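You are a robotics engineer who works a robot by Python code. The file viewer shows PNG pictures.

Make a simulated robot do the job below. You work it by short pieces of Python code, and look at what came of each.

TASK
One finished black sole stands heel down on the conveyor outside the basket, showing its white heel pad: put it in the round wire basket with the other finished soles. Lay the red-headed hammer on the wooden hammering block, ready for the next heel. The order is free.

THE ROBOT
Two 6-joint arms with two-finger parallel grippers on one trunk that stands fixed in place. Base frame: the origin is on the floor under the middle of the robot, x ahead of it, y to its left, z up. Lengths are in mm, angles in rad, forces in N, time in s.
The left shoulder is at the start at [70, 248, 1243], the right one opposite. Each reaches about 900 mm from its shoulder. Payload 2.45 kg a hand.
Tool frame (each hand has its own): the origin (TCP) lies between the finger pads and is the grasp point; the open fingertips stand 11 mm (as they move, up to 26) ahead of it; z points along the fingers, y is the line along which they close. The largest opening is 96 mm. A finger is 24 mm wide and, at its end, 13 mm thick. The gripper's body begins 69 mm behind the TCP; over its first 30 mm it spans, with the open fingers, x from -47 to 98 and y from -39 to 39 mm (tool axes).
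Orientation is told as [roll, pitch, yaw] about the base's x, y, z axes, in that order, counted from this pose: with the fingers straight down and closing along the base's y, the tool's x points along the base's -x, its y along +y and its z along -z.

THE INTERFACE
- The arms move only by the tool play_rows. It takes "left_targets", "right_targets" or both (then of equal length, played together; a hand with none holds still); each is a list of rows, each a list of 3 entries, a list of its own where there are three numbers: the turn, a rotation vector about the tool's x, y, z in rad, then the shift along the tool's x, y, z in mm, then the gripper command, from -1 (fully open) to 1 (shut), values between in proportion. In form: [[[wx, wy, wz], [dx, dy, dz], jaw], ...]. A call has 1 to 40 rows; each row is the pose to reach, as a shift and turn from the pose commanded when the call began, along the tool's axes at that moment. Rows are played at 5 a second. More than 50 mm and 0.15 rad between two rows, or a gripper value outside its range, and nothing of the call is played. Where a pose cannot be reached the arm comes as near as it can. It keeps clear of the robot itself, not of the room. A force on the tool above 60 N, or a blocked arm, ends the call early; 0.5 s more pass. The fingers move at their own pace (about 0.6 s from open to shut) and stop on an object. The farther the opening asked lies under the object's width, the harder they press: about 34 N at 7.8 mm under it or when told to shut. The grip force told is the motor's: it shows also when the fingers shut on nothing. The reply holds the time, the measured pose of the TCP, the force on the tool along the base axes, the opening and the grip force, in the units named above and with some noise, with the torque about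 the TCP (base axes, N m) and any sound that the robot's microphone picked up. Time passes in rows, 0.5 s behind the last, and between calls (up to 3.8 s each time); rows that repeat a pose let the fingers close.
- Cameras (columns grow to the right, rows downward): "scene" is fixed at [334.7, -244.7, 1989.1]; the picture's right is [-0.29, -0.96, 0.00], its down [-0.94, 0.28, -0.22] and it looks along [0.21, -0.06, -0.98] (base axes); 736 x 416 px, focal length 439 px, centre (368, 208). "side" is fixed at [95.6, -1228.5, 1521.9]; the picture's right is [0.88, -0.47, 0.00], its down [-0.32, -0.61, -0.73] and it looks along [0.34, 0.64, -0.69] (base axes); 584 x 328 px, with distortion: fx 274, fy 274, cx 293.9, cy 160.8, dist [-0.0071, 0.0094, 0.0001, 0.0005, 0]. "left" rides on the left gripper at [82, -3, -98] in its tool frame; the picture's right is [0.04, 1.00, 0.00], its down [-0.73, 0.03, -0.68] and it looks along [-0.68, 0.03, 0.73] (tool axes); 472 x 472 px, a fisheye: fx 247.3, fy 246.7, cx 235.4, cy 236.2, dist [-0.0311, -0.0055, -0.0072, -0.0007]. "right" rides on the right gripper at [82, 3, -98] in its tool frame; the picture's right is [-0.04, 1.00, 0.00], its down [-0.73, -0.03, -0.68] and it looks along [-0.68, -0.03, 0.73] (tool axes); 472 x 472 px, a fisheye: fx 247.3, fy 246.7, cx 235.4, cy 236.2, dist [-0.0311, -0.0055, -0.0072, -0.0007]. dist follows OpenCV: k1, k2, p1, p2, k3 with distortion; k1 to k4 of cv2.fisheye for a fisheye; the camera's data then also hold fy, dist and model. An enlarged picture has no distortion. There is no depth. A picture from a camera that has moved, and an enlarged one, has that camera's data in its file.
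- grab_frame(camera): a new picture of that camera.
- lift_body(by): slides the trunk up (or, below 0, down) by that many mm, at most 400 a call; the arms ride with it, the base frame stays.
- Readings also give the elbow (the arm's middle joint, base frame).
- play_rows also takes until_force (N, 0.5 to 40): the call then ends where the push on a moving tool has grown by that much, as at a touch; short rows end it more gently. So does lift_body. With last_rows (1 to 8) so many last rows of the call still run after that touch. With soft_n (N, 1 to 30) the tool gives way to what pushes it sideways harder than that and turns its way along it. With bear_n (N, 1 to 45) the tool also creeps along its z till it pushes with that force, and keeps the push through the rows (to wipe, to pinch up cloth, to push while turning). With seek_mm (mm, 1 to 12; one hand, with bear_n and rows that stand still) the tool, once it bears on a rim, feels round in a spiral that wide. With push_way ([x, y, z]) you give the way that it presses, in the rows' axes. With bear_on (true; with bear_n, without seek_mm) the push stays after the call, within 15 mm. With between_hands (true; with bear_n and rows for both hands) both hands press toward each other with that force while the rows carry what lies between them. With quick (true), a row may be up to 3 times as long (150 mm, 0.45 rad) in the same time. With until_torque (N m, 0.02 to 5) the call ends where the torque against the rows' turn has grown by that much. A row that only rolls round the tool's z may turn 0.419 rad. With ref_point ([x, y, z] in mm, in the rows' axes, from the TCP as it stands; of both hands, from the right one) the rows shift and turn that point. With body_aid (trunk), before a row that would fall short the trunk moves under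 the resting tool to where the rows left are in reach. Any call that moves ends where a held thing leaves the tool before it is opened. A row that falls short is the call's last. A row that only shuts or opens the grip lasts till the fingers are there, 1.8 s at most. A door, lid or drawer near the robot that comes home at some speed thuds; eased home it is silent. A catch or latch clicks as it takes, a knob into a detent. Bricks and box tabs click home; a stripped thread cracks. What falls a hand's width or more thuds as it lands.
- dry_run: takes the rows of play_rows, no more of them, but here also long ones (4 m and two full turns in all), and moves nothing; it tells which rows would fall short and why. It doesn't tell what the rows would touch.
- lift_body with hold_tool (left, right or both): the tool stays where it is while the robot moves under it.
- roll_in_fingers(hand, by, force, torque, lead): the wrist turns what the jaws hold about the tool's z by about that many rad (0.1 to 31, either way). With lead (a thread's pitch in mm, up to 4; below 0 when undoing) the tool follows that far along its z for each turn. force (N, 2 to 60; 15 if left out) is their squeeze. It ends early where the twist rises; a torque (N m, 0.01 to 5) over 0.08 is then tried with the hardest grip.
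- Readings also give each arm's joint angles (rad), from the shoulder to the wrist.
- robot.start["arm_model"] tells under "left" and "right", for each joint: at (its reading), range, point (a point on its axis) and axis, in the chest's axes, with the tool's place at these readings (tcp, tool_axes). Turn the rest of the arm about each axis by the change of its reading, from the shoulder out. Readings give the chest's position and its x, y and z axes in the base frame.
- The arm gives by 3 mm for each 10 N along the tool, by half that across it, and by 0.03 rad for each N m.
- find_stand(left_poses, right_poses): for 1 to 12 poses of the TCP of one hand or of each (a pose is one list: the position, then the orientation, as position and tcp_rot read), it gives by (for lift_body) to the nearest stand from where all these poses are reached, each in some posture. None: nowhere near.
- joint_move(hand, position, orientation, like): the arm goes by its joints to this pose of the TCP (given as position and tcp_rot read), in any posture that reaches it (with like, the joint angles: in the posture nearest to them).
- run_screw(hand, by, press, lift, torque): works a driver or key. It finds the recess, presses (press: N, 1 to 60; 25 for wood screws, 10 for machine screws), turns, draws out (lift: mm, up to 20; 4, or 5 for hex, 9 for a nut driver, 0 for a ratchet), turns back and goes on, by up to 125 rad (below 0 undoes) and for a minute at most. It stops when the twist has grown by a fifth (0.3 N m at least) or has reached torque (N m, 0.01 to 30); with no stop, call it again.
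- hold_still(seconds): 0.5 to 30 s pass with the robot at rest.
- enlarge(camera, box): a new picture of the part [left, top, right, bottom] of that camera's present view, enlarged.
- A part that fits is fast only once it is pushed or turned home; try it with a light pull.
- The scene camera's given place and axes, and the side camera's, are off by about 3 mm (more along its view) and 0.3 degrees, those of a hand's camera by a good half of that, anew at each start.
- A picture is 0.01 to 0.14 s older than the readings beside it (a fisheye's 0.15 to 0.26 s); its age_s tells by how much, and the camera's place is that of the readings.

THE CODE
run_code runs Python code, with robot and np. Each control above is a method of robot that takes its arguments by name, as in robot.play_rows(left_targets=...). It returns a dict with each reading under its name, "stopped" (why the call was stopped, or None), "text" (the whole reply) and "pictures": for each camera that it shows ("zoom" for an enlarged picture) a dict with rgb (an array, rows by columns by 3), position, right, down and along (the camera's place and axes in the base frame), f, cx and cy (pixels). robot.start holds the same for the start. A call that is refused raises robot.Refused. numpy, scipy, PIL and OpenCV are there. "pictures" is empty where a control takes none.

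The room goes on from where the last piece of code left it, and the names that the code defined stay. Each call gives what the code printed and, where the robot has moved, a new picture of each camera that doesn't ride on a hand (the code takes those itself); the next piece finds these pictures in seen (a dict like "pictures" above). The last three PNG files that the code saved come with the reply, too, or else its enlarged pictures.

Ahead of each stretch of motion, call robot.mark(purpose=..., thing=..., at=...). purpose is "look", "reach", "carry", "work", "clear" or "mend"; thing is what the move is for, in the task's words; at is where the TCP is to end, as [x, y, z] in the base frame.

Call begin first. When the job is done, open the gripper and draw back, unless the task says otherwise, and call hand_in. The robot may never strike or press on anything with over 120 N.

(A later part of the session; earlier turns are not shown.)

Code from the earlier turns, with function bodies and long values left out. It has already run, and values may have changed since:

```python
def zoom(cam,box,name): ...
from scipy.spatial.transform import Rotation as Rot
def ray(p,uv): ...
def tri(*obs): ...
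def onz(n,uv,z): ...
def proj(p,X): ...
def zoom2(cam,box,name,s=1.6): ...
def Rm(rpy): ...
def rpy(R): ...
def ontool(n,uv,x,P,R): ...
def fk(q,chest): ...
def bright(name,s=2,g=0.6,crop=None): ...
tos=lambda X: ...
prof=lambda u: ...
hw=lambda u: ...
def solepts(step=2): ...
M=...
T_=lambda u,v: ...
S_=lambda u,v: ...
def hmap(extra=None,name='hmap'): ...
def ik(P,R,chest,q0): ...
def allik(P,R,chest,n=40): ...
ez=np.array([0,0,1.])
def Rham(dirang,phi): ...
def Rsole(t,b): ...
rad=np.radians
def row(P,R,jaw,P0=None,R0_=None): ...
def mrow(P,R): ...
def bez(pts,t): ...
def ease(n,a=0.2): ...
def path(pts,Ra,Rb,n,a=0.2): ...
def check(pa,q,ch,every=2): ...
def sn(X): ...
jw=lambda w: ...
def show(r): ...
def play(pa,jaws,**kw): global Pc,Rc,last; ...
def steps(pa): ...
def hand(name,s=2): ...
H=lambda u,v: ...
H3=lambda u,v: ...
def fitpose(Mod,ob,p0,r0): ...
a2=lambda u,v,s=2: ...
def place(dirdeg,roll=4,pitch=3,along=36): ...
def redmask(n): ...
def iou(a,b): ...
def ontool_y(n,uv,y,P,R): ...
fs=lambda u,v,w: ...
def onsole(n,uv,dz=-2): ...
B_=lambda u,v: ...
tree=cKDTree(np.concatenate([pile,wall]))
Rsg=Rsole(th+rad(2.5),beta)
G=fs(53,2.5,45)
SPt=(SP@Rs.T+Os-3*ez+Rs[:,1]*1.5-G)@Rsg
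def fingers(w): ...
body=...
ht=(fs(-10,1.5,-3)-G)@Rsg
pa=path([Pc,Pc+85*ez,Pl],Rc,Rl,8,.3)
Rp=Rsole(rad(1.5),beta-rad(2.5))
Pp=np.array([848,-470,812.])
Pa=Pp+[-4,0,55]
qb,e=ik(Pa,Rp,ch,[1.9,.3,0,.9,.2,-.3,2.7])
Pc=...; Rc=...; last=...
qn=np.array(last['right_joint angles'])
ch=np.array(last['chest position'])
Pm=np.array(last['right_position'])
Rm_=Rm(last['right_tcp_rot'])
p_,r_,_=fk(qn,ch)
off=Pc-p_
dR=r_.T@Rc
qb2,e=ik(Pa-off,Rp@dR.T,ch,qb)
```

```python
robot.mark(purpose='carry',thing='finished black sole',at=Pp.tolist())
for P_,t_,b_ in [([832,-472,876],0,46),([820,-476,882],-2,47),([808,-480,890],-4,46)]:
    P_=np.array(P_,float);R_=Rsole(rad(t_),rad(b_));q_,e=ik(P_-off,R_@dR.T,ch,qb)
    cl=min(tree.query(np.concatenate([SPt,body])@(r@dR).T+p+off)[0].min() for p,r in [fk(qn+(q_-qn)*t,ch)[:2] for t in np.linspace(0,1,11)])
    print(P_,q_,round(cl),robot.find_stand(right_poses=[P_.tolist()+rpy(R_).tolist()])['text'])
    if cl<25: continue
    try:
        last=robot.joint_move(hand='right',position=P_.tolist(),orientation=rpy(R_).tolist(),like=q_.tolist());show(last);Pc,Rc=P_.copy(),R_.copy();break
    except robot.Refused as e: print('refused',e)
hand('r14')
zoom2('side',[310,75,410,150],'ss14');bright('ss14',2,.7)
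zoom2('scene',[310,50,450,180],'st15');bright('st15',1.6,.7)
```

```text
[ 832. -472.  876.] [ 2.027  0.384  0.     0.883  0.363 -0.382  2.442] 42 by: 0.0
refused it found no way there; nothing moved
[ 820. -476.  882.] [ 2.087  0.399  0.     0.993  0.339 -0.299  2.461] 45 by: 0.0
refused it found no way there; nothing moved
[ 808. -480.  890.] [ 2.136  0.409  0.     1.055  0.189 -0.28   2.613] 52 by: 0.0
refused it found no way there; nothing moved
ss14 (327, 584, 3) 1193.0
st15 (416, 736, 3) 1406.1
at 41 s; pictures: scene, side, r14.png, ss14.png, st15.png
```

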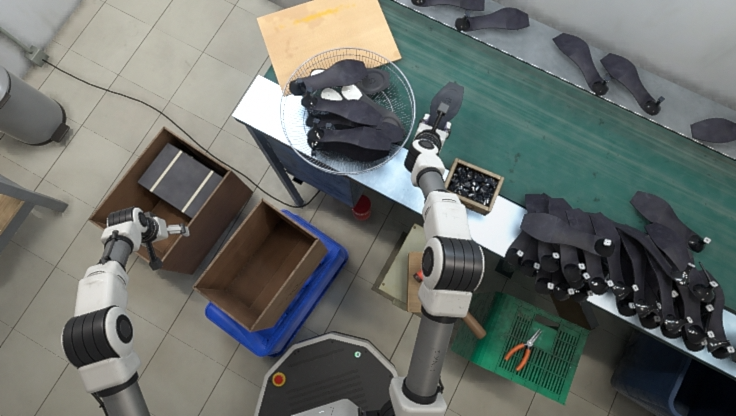

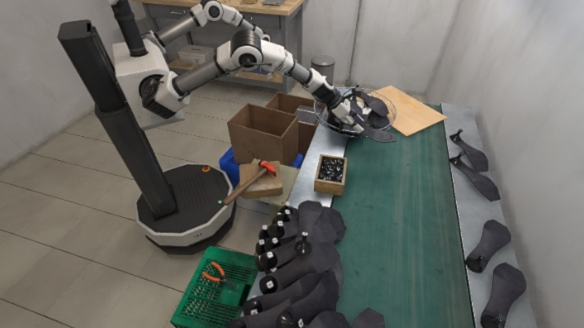

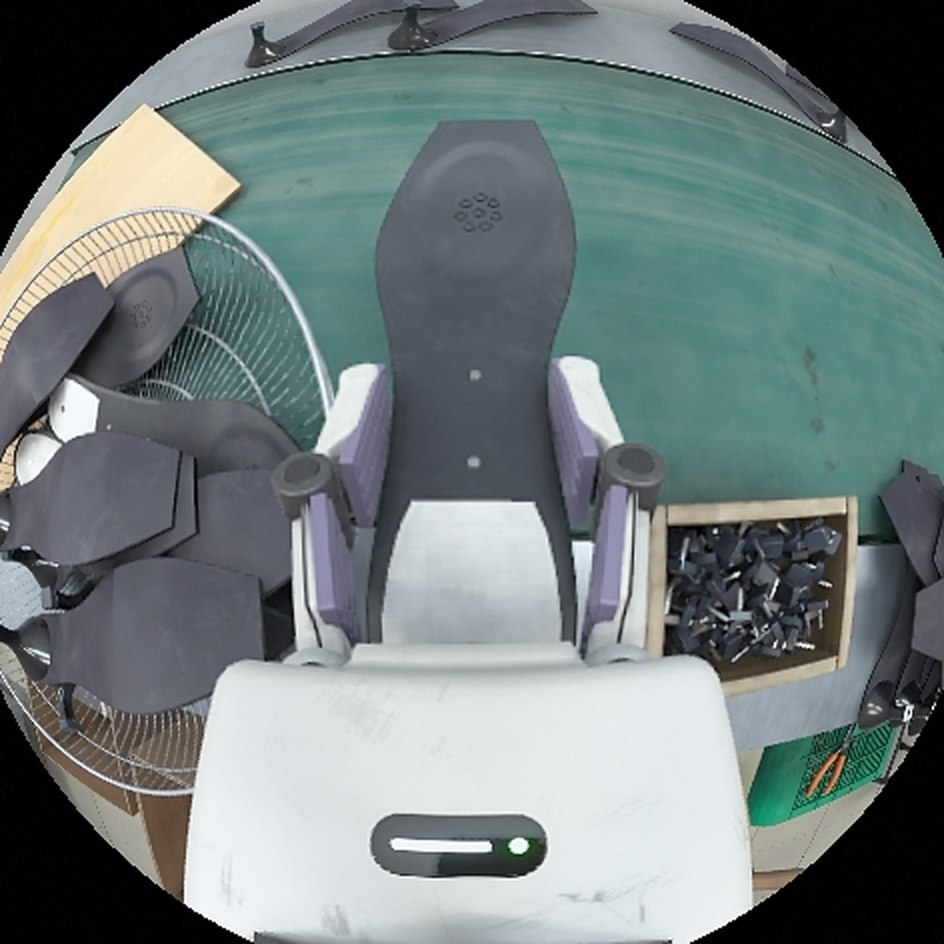

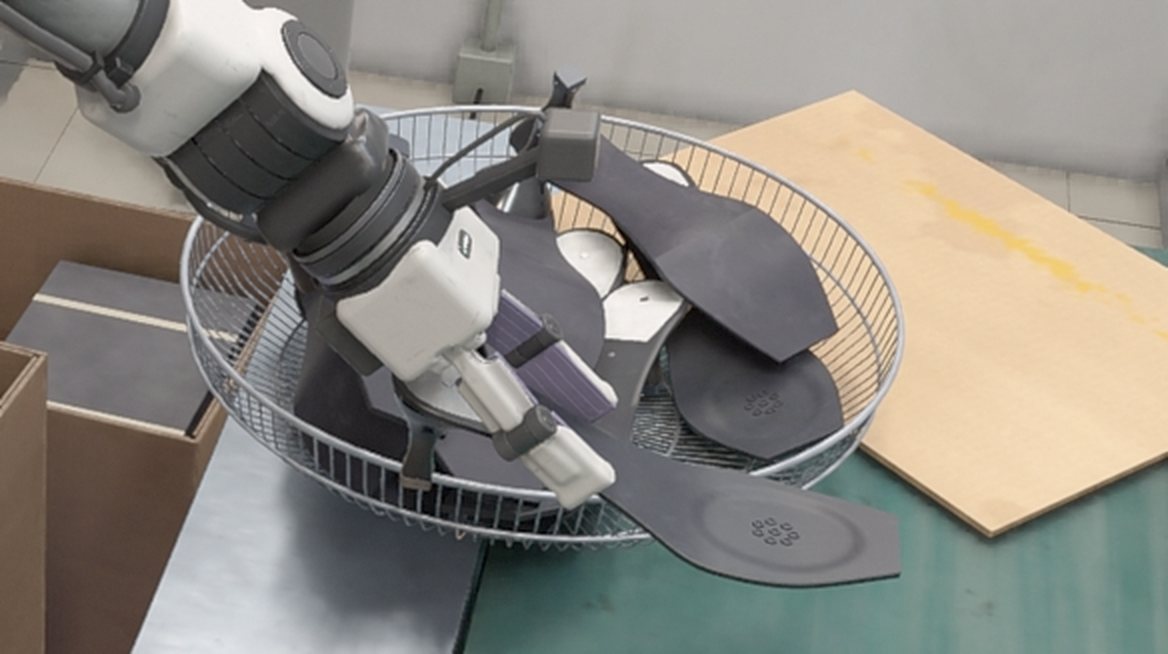

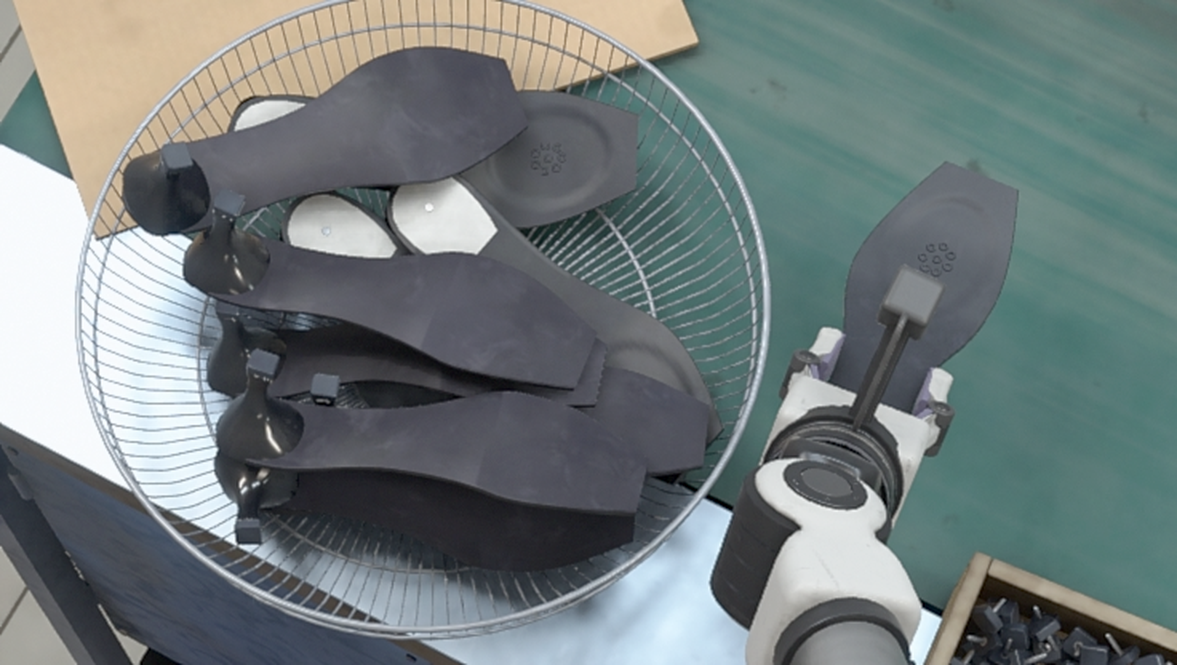

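```python
def wristpath(n,o,qb2,a=None):
    # tool deviation from the forearm as a plane vector, bowed to the upper left by o
    v0=qn[5]*np.array([np.cos(qn[4]),np.sin(qn[4])]);v1=qb2[5]*np.array([np.cos(qb2[4]),np.sin(qb2[4])])
    mid=o*np.array([np.cos(-.6),np.sin(-.6)]);c=2*mid-(v0+v1)/2
    out=[]
    for t in (np.linspace(0,1,n+1)[1:] if a is None else ease(n,a)):
        q=qn+(qb2-qn)*t;v=bez([v0,c,v1],t);s=q[4]+q[6]
        q[4]=np.arctan2(v[1],v[0]);q[5]=np.linalg.norm(v);q[6]=s-q[4]
        p,r,_=fk(q,ch);out.append((p+off,r@dR))
    return out
for o in [-.03,0,.03,.06,.1,.15]:
    for n in [10,14,20,28]:
        pj=wristpath(n,o,qb2)
        print(o,n,robot.dry_run(right_targets=[row(p,r,1) for p,r in pj+[(Pp,Rp)]])['text'].replace('right hand would fall short:','').split('; another')[0])
```

```text
-0.03 10  row 5, 6, 7, 8, 9, 10, 11 (row 5: the arm can't take that pose from this posture; short by 5.0 mm and 0.017 rad
-0.03 14  row 7, 8, 9, 10, 11, 12, 13, 14, 15 (row 7: the arm can't take that pose from this posture; short by 6.0 mm and 0.035 rad
-0.03 20  row 10, 11, 12, 13, 14, 15, 16, 17, 18, 19, 20, 21 (row 10: the arm can't take that pose from this posture; short by 5.0 mm and 0.017 rad
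-0.03 28  row 16, 17, 18, 19, 20, 21, 22, 23, 24, 25, 26, 27, 28, 29 (row 16: joint 4 at its end (1 is at the shoulder); short by 5.0 mm and 0.035 rad
0 10  row 5, 6, 7, 8, 9, 10, 11 (row 5: the arm can't take that pose from this posture; short by 5.0 mm and 0.017 rad
0 14  row 7, 8, 9, 10, 11, 12, 13, 14, 15 (row 7: the arm can't take that pose from this posture; short by 5.0 mm and 0.017 rad
0 20  row 10, 11, 12, 13, 14 (row 10: the arm can't take that pose from this posture; short by 4.0 mm and 0.017 rad
0 28  row 15, 16, 17, 18, 19, 20, 21, 22, 23 (row 15: the arm can't take that pose from this posture; short by 6.0 mm and 0.035 rad
0.03 10  row 5 (row 5: the arm can't take that pose from this posture; short by 5.0 mm and 0.017 rad
0.03 14  row 7, 8, 9, 10 (row 7: the arm can't take that pose from this posture; short by 5.0 mm and 0.035 rad
0.03 20  row 11, 12, 13, 14, 15 (row 11: joint 6 at its end (1 is at the shoulder); short by 7.0 mm and 0.035 rad
0.03 28  row 15, 16, 17, 18 (row 15: joint 6 at its end (1 is at the shoulder); short by 4.0 mm and 0.035 rad
0.06 10  row 6, 7, 8, 9 (row 6: joint 6 at its end (1 is at the shoulder); short by 12.0 mm and 0.087 rad
0.06 14  row 8, 9, 10, 11, 12 (row 8: joint 6 at its end (1 is at the shoulder); short by 8.0 mm and 0.07 rad
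0.06 20  row 11, 12, 13, 14, 15, 16, 17 (row 11: joint 6 at its end (1 is at the shoulder); short by 7.0 mm and 0.052 rad
0.06 28  row 15, 16, 17, 18, 19, 20, 21, 22, 23 (row 15: joint 6 at its end (1 is at the shoulder); short by 5.0 mm and 0.035 rad
0.1 10  row 5, 6, 7, 8, 9, 10 (row 5: joint 6 at its end (1 is at the shoulder); short by 8.0 mm and 0.052 rad
0.1 14  row 7, 8, 9, 10, 11, 12, 13 (row 7: joint 6 at its end (1 is at the shoulder); short by 9.0 mm and 0.052 rad
0.1 20  row 10, 11, 12, 13, 14, 15, 16, 17, 18 (row 10: joint 6 at its end (1 is at the shoulder); short by 8.0 mm and 0.052 rad
0.1 28  row 14, 15, 16, 17, 18, 19, 20, 21, 22, 23, 24, 25 (row 14: joint 6 at its end (1 is at the shoulder); short by 4.0 mm and 0.052 rad
0.15 10  row 5, 6, 7, 8, 9, 10 (row 5: joint 6 at its end (1 is at the shoulder); short by 15.0 mm and 0.087 rad
0.15 14  row 7, 8, 9, 10, 11, 12, 13, 14 (row 7: joint 6 at its end (1 is at the shoulder); short by 10.0 mm and 0.07 rad
0.15 20  row 9, 10, 11, 12, 13, 14, 15, 16, 17, 18, 19, 20 (row 9: joint 6 at its end (1 is at the shoulder); short by 8.0 mm and 0.052 rad
0.15 28  row 12, 13, 14, 15, 16, 17, 18, 19, 20, 21, 22, 23, 24, 25, 26, 27 (row 12: joint 6 at its end (1 is at the shoulder); short by 5.0 mm and 0.035 rad
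at 41 s; pictures: scene, side
```

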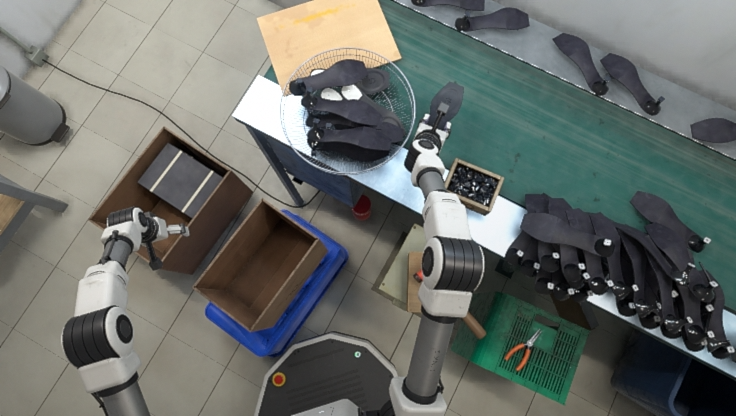

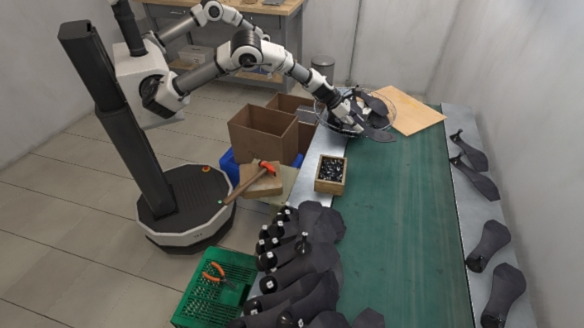

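```python
Pa=Pp+[-4,0,62]
qb2,e=ik(Pa-off,Rp@dR.T,ch,qb)
pj=wristpath(12,.035,qb2);print(steps(pj),[tree.query(np.concatenate([SPt,body])@r.T+p)[0].min().round(0) for p,r in pj])
t=robot.dry_run(right_targets=[row(p,r,1) for p,r in pj+[(Pp,Rp)]])['text'];print(t)
bad=[] if t.startswith('every') else [int(x) for x in t.split('row ')[1].split('(')[0].split(',')]
if all(b<=10 for b in bad):
    robot.mark(purpose='carry',thing='finished black sole',at=Pp.tolist())
    play(pj,1)
hand('r14')
zoom2('side',[310,75,410,150],'ss14');bright('ss14',2,.7)
zoom2('scene',[310,50,450,180],'st15');bright('st15',1.6,.7)
```

```text
(np.float64(28.229135696705587), 0.10996764890445163) [np.float64(58.0), np.float64(57.0), np.float64(59.0), np.float64(63.0), np.float64(66.0), np.float64(68.0), np.float64(69.0), np.float64(68.0), np.float64(65.0), np.float64(60.0), np.float64(54.0), np.float64(37.0)]
right hand would fall short: row 7, 8, 9, 10 (row 7: joint 6 at its end (1 is at the shoulder); short by 10.0 mm and 0.07 rad; another posture of the arm reaches the last pose; with body_aid the robot looks for a place from which the rows are in reach)
stopped None
t: 43.0
right_position: [842.3, -511.3, 921.5]
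right_tcp_rot: [-0.132, 1.054, 2.75]
right_ft_force: [-0.1, -0.1, -0.6]
right_wrist_torque: [0.04, 0.02, 0.02]
right_grip_width: 49.1
right_grasp_force: 32.3
right_joint angles: [2.1, 0.398, 0.0, 1.016, 0.777, 0.005, 2.217]
right_elbow: [386.2, -392.6, 1152.8]
right hand out of reach, approached as far as the arm can: row 7 (row 7: joint 6 at its end (1 is at the shoulder); short by 11.0 mm and 0.07 rad)
right joints allow a turn about the tool's z of: [1.396, -6.283]
trunk travel left (down, up): [-489.0, 351.0]
chest position: [5.2, -0.7, 1004.3]
cmd [ 844.152 -470.097  874.178] [ 0.     0.786 -3.115]
ss14 (327, 584, 3) 1193.0
st15 (416, 736, 3) 1406.1
at 43 s; pictures: scene, side, r14.png, ss14.png, st15.png
```

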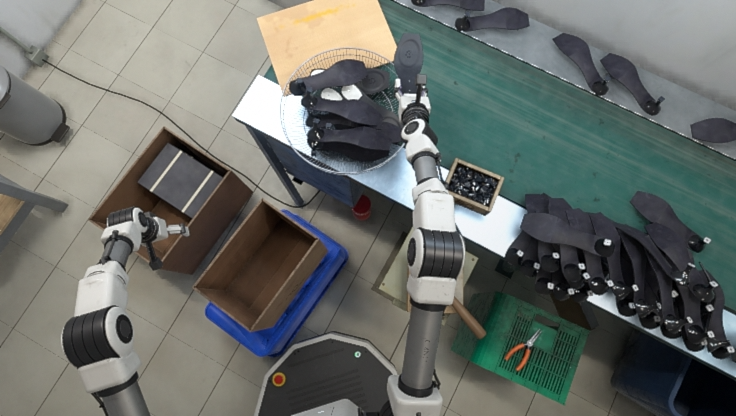

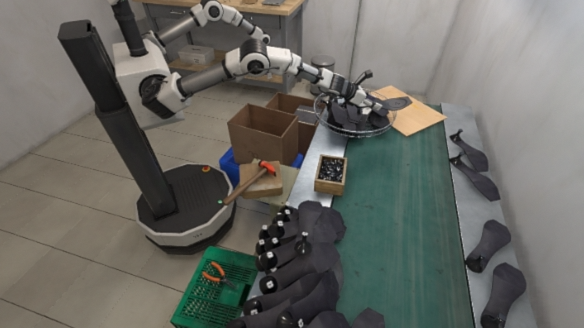

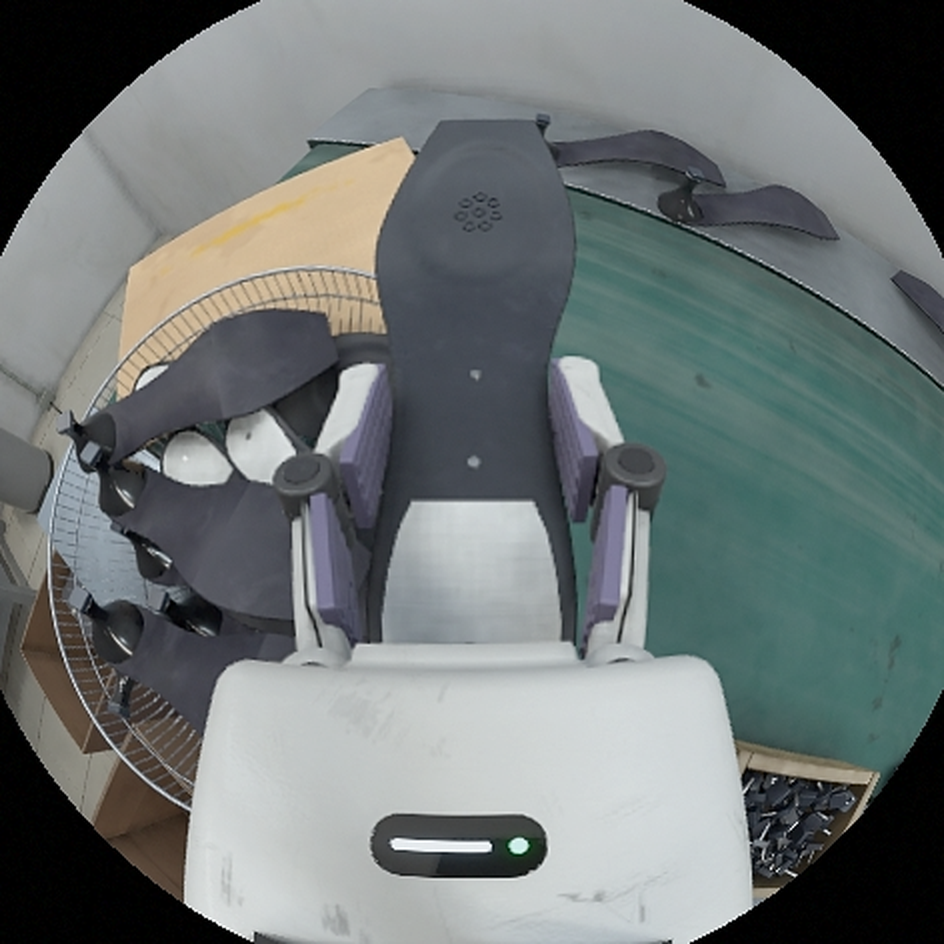

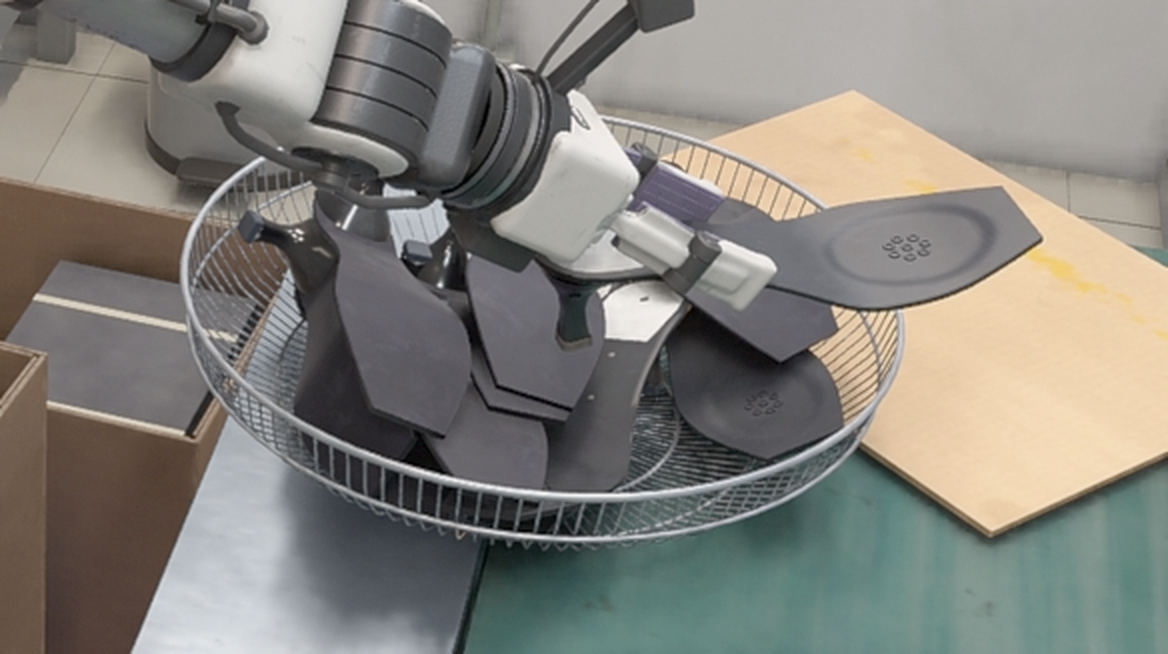

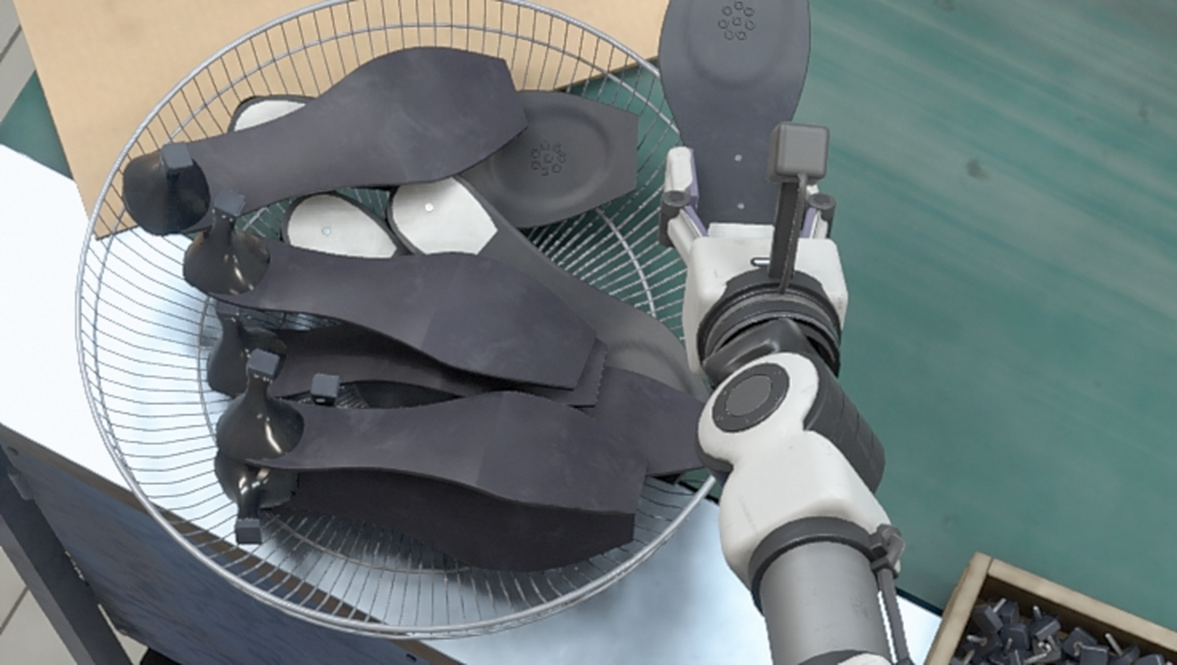

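```python
qn=np.array(last['right_joint angles']);ch=np.array(last['chest position'])
Pc=np.array(last['right_position']);Rc=Rm(last['right_tcp_rot'])
print(pj[5][0],rpy(pj[5][1]),pj[6][0],rpy(pj[6][1]))
print('zero:',robot.dry_run(right_targets=[[[0,0,0],[0,0,0],1]])['text'])
p_,r_,_=fk(qn,ch);off=Pc-p_;dR=r_.T@Rc
Pa=Pp+[-2,0,40]
qb2,e=ik(Pa-off,Rp@dR.T,ch,qb);print(qb2)
for n in [5,6,8]:
    pj=[fk(qn+(qb2-qn)*t,ch)[:2] for t in np.linspace(0,1,n+1)[1:]]
    pj=[(p+off,r@dR) for p,r in pj]
    print(n,steps(pj),[round(tree.query(np.concatenate([SPt,body])@r.T+p)[0].min()) for p,r in pj],robot.dry_run(right_targets=[row(p,r,1) for p,r in pj+[(Pp-10*ez,Rp)]])['text'])
```

```text
[ 839.94  -512.29   919.934] [-0.15   1.065  2.745] [ 847.348 -504.472  918.732] [-0.121  1.059  2.827]
zero: every row is in reach
[ 1.927  0.368  0.     0.745  0.395 -0.455  2.43 ]
5 (np.float64(17.38419726256718), 0.08730498515624271) [64, 57, 49, 37, 20] every row is in reach
6 (np.float64(14.526542021964223), 0.0728800979642127) [65, 60, 53, 46, 33, 20] every row is in reach
8 (np.float64(10.931520913692404), 0.054777850257000445) [67, 63, 58, 53, 48, 41, 29, 20] every row is in reach
at 43 s; pictures: scene, side
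```

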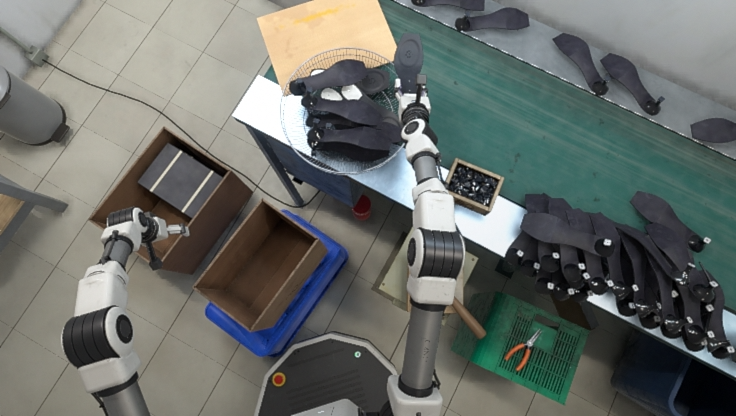

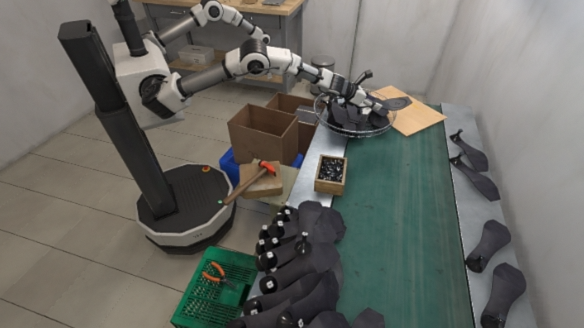

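```python
pj=[fk(qn+(qb2-qn)*t,ch)[:2] for t in np.linspace(0,1,7)[1:]]
pj=[(p+off,r@dR) for p,r in pj]
robot.mark(purpose='carry',thing='finished black sole',at=Pp.tolist())
play(pj,1)
hand('r15')
zoom2('side',[315,80,400,140],'ss15');bright('ss15',2,.7)
zoom2('scene',[310,50,450,180],'st16');bright('st16',1.6,.7)
```

```text
stopped None
t: 44.8
right_position: [843.7, -471.2, 849.8]
right_tcp_rot: [0.007, 0.791, -3.112]
right_ft_force: [0.4, -0.4, -1.2]
right_wrist_torque: [-0.01, -0.04, 0.01]
right_grip_width: 49.1
right_grasp_force: 32.0
right_joint angles: [1.93, 0.368, 0.0, 0.764, 0.403, -0.433, 2.412]
right_elbow: [406.5, -383.3, 1098.5]
right joints allow a turn about the tool's z of: [0.524, -5.411]
trunk travel left (down, up): [-489.0, 351.0]
chest position: [5.1, -1.7, 1005.7]
cmd [ 846. -470.  852.] [ 0.     0.785 -3.115]
ss15 (327, 584, 3) 1492.1
st16 (416, 736, 3) 1406.1
at 45 s; pictures: scene, side, r15.png, ss15.png, st16.png
```

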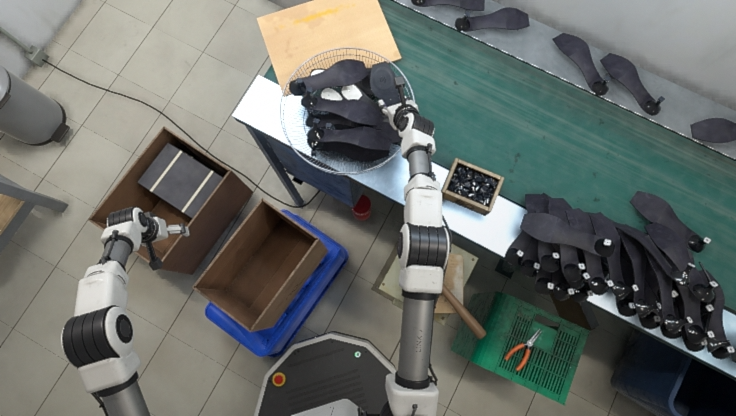

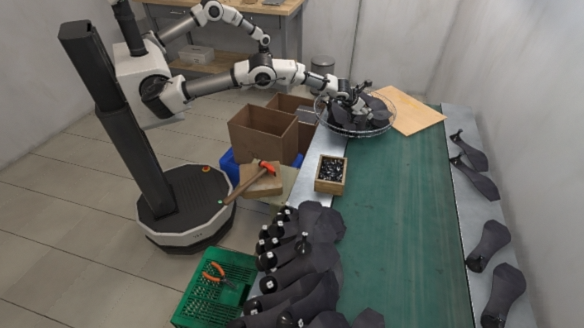

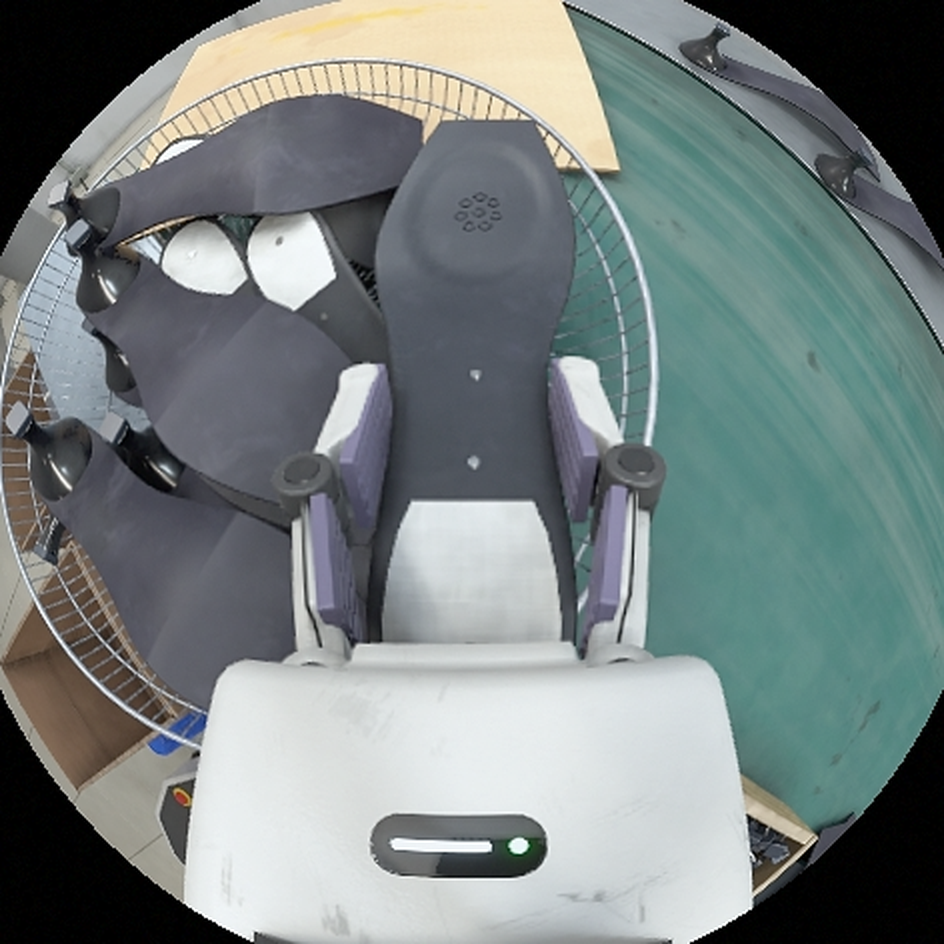

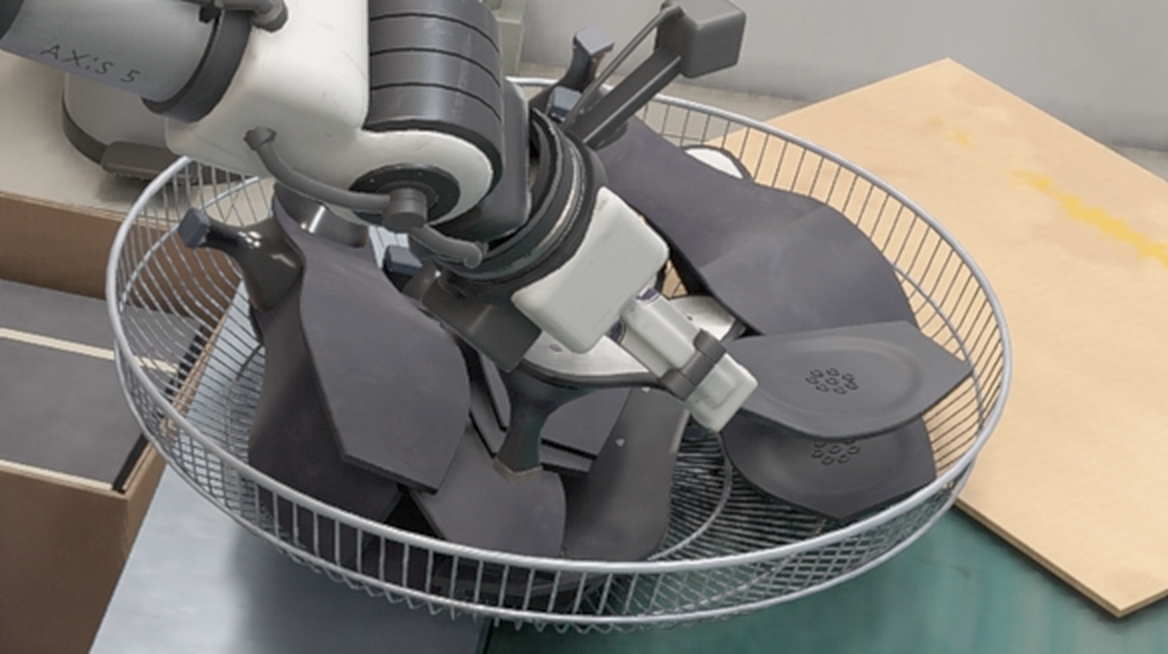

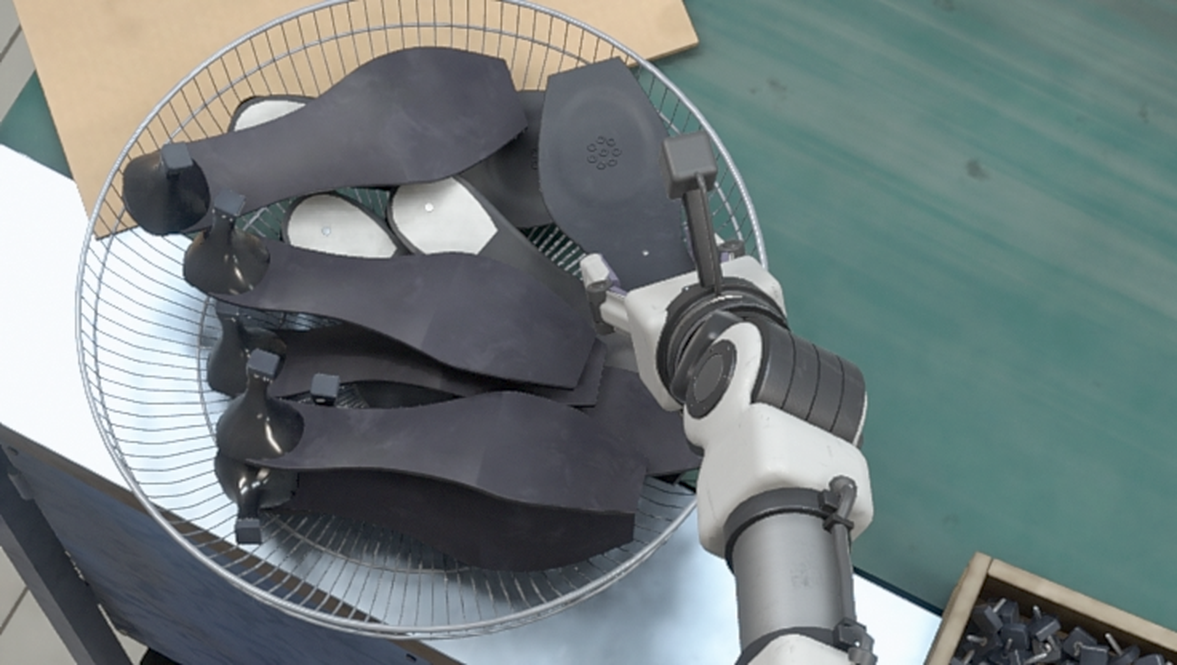

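```python
Pc=np.array(last['right_position']);Rc=Rm(last['right_tcp_rot'])
for m,a,b in [('tL',(548,73),(908,322)),('tR',(619,57),(972,365)),('fl',(603,153),(832,380))]:
    X,e=tri(('st16',a2(*a,1.6)),('ss15',a2(*b)));Y=Pc+Rc@((fs(*(np.array(M[m])+[0,1.5,-3]))-G)@Rsg);print(m,X,e,Y)
    assert np.linalg.norm(X-Y)<9
Pt=np.array([846,-470.5,0]);Rt=Rsole(rad(1.7),rad(44.7))
zs=[843,835,828,823,820,817.5,815,813,811,809,807,805,803,801]
pa=[(Pt+z*ez,Rt) for z in zs]
t=robot.dry_run(right_targets=[row(p,r,1) for p,r in pa])['text'];print(t);assert t.startswith('every')
robot.mark(purpose='carry',thing='finished black sole',at=[846,-470.5,811])
play(pa,1,until_force=2)
hand('r16')
zoom2('side',[325,95,395,140],'ss16');bright('ss16',2,.6)
```

```text
tL [1003.109 -456.792  805.517] [1.0, 1.0] [1001.393 -454.     802.692]
tR [ 999.422 -498.755  809.132] [1.3, 1.3] [1000.577 -496.992  802.974]
fl [ 946.9   -473.138  802.928] [1.2, 1.2] [ 946.92  -472.482  800.862]
every row is in reach
stopped stopped in row 10 (right hand): the force on the tool changed by as much as was asked; the commanded pose now lies on the row's line, as far along as the tool got
t: 47.6
right_position: [846.9, -469.5, 813.8]
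right_tcp_rot: [0.0, 0.778, -3.107]
right_ft_force: [1.2, 0.5, -0.9]
right_wrist_torque: [0.01, 0.0, -0.02]
right_grip_width: 49.1
right_grasp_force: 32.3
right_joint angles: [1.847, 0.363, 0.0, 0.7, 0.473, -0.442, 2.361]
right_elbow: [415.1, -382.6, 1070.5]
right joints allow a turn about the tool's z of: [0.524, -5.411]
trunk travel left (down, up): [-489.0, 351.0]
chest position: [5.2, -1.6, 1005.6]
stopped in row 10 (right hand): the force on the tool changed by as much as was asked; the commanded pose now lies on the row's line, as far along as the tool got
cmd [ 846.9 -469.5  813.8] [ 0.     0.778 -3.107]
ss16 (327, 584, 3) 1987.6
at 48 s; pictures: scene, side, r16.png, ss16.png
```

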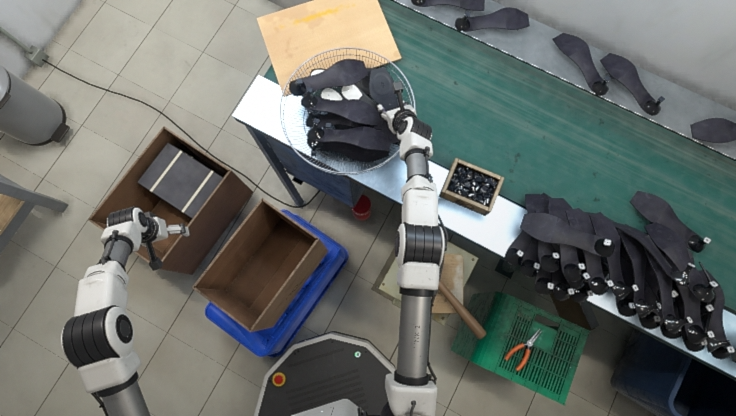

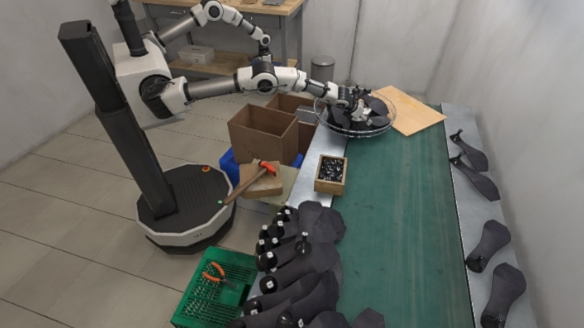

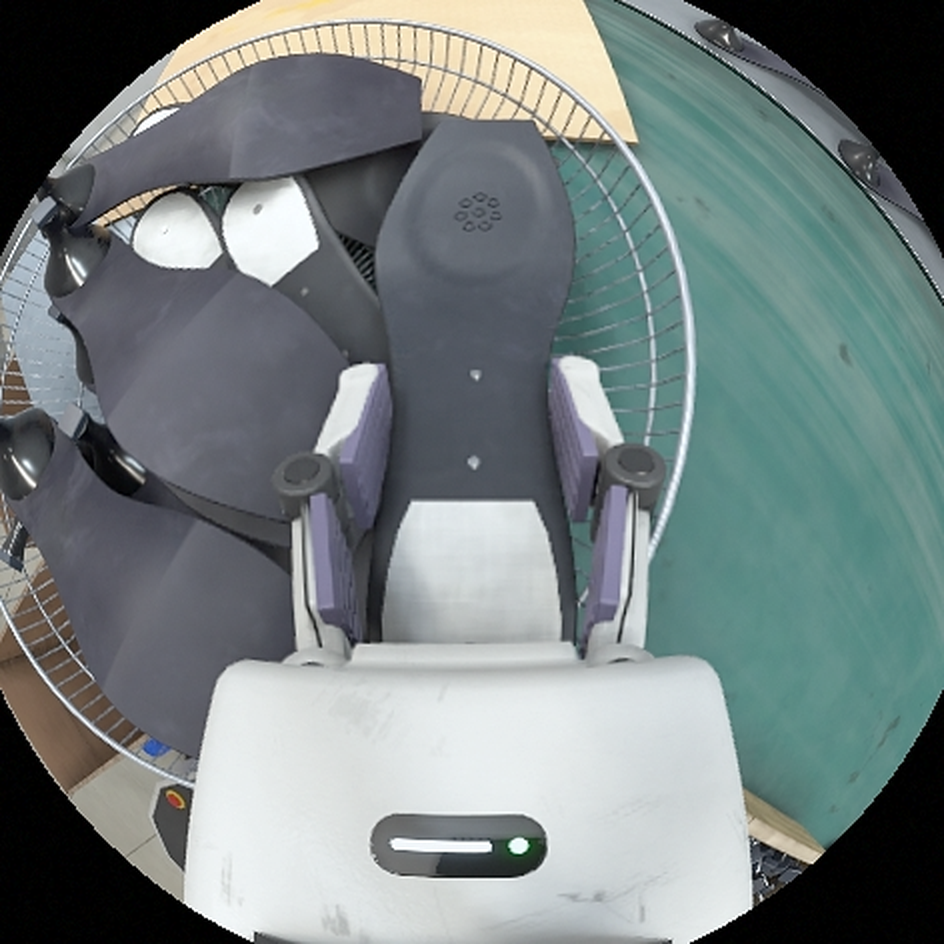

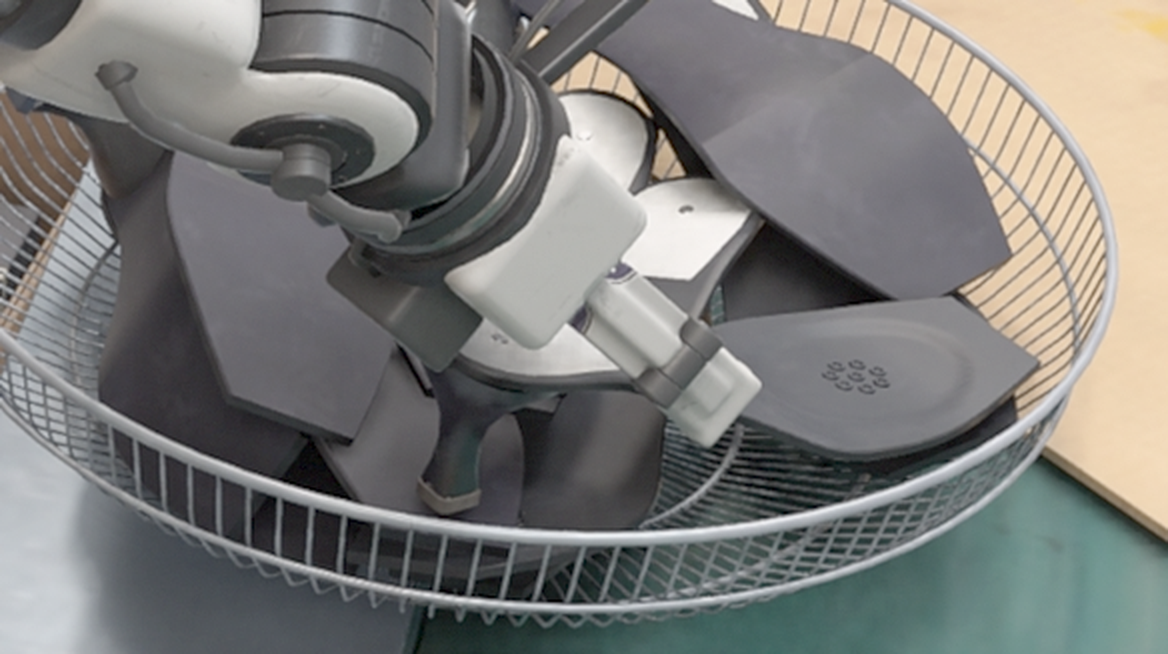

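```python
Rc=Rm([0.0,0.779,-3.110]);hpnt=Pc+Rc@ht
def piv(a):
    R=Rot.from_rotvec(np.array([0,1.,0])*rad(a)).as_matrix()@Rc;return (hpnt-R@ht-0.4*a*ez,R)
pa=[piv(1),piv(2),piv(2),piv(2),piv(2)]
print(pa[-1][0],rpy(pa[-1][1]),tree.query(fingers(62)@pa[-1][1].T+pa[-1][0])[0].min())
t=robot.dry_run(right_targets=[row(p,r,1) for p,r in pa])['text'];print(t);assert t.startswith('every')
robot.mark(purpose='clear',thing='finished black sole',at=pa[-1][0].tolist())
play(pa,[1,1,jw(52),jw(57),jw(63)])
hand('r17')
zoom2('side',[325,95,395,140],'ss17');bright('ss17',2,.6)
```

```text
[ 848.423 -469.5    810.693] [-0.001  0.744 -3.111] 3.472603858177703
every row is in reach
stopped None
t: 49.5
right_position: [848.1, -468.1, 811.6]
right_tcp_rot: [-0.004, 0.75, -3.111]
right_ft_force: [0.4, 0.2, -0.8]
right_mean force: [0.01, -0.02, -0.14]
right_wrist_torque: [0.01, 0.0, -0.01]
right_grip_width: 63.2
right_grasp_force: 0.0
right_joint angles: [1.815, 0.356, 0.0, 0.63, 0.412, -0.503, 2.436]
right_elbow: [421.7, -379.1, 1061.1]
right joints allow a turn about the tool's z of: [0.524, -5.411]
trunk travel left (down, up): [-489.0, 351.0]
chest position: [5.0, -1.5, 1005.7]
cmd [ 848.423 -469.5    810.693] [-0.001  0.744 -3.111]
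ss17 (327, 584, 3) 1987.6
at 50 s; pictures: scene, side, r17.png, ss17.png
```

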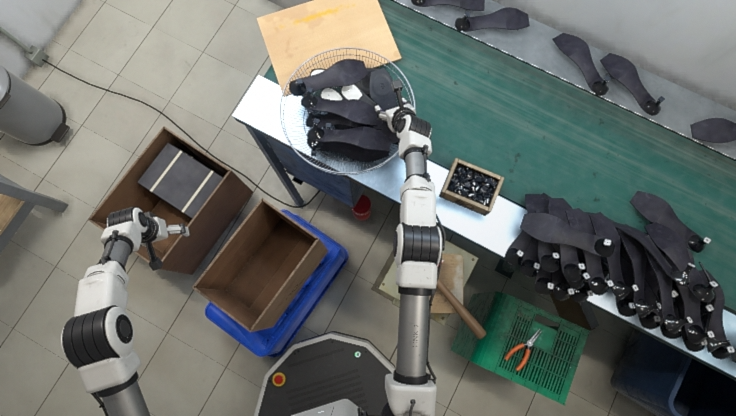

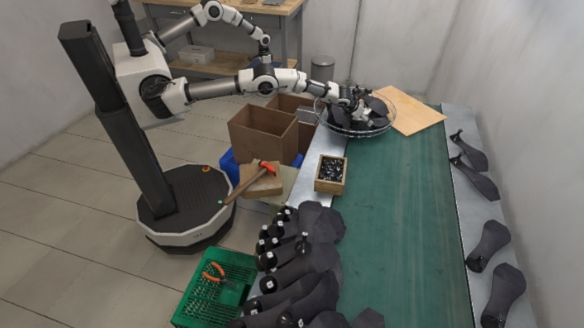

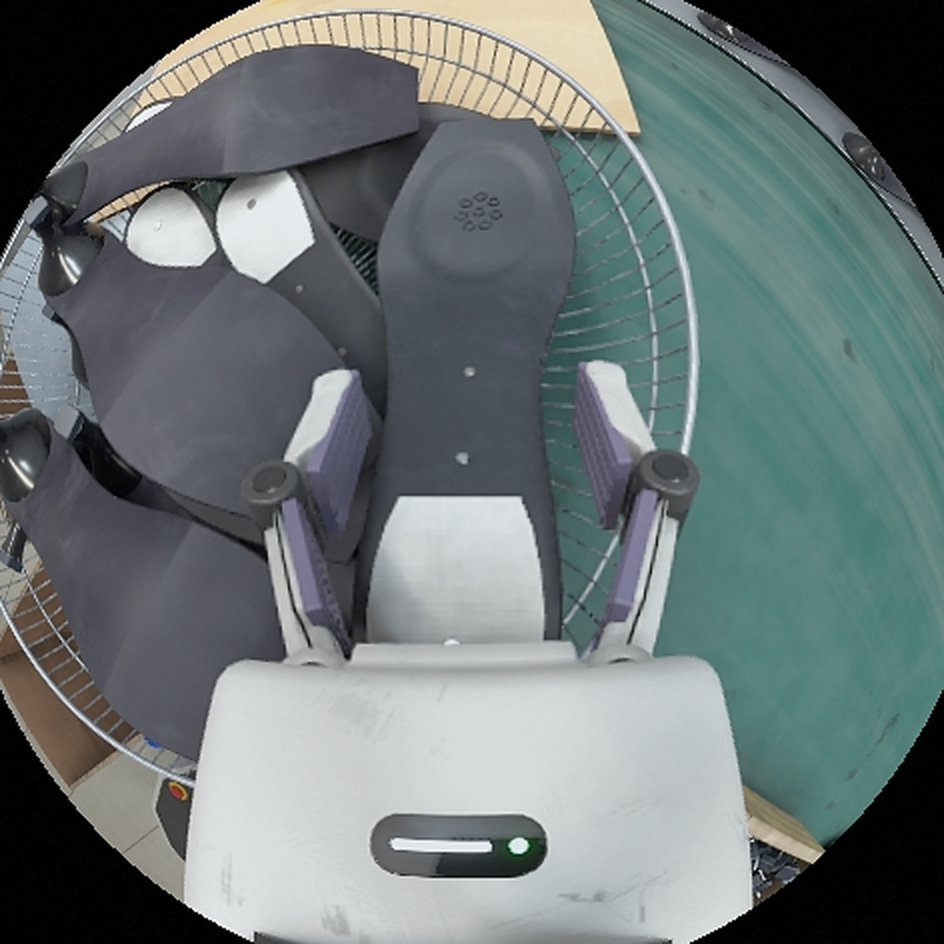

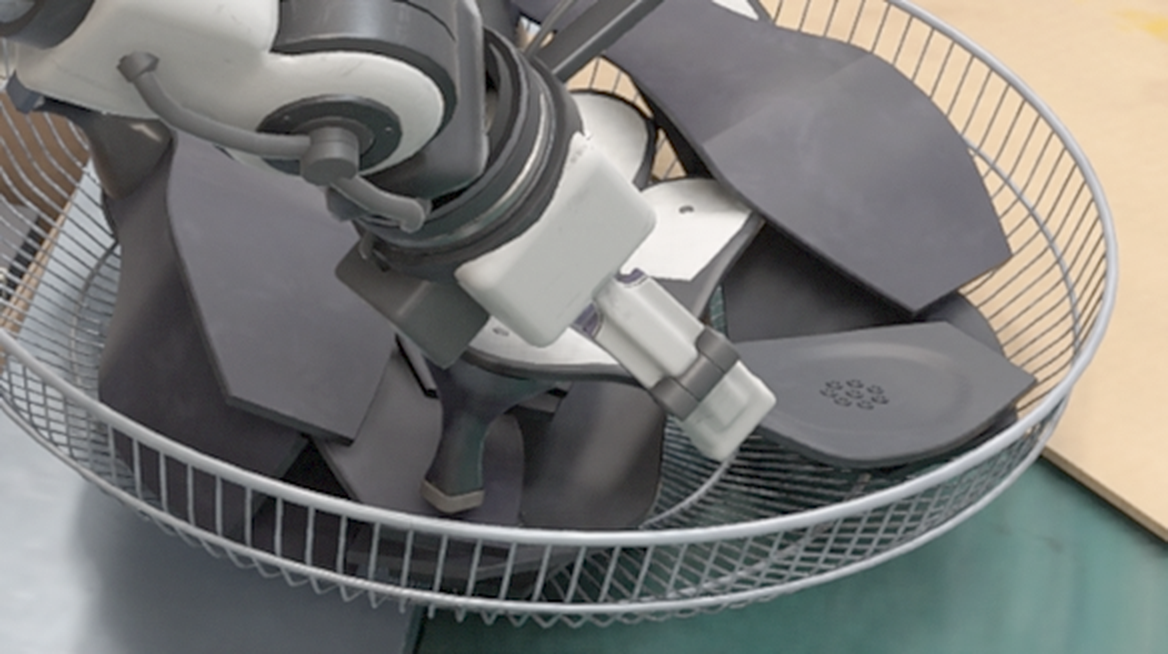

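```python
Pe=np.array([745,-455,985.]);Re=Rsole(rad(0),rad(30))
pa=path([Pc,Pc+[3,2,70],Pc+[0,2,140],Pe],Rc,Re,10,.3);print(steps(pa),[p.round(0) for p,r in pa[:4]])
t=robot.dry_run(right_targets=[row(p,r,-1) for p,r in pa])['text'];print(t);assert t.startswith('every')
robot.mark(purpose='clear',thing='finished black sole',at=Pe.tolist())
play(pa,[jw(w) for w in [63,68,76,86,96,96,96,96,96,96]])
zoom2('side',[300,75,410,145],'f1');bright('f1',2,.7)
zoom2('side',[205,135,305,225],'f2');bright('f2',2,.8)
hand('f3')
```

```text
(np.float64(31.383299316587102), 0.02819460340833947) [array([ 849., -469.,  819.]), array([ 849., -469.,  836.]), array([ 848., -468.,  862.]), array([ 844., -467.,  887.])]
every row is in reach
stopped None
t: 52.1
right_position: [742.7, -455.6, 987.6]
right_tcp_rot: [0.0, 0.524, -3.137]
right_ft_force: [-0.3, -0.3, -0.2]
right_wrist_torque: [0.0, 0.04, -0.01]
right_grip_width: 95.8
right_grasp_force: 0.1
right_joint angles: [2.375, 0.386, 0.0, 1.08, -0.15, -0.75, 2.876]
right_elbow: [335.4, -388.4, 1234.5]
right joints allow a turn about the tool's z of: [0.0, -5.76]
trunk travel left (down, up): [-489.0, 351.0]
chest position: [4.7, -1.6, 1005.7]
cmd [ 745. -455.  985.] [0.    0.524 3.142]
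f1 (327, 584, 3) 1278.9
f2 (327, 584, 3) 995.7
at 52 s; pictures: scene, side, f1.png, f2.png, f3.png
```

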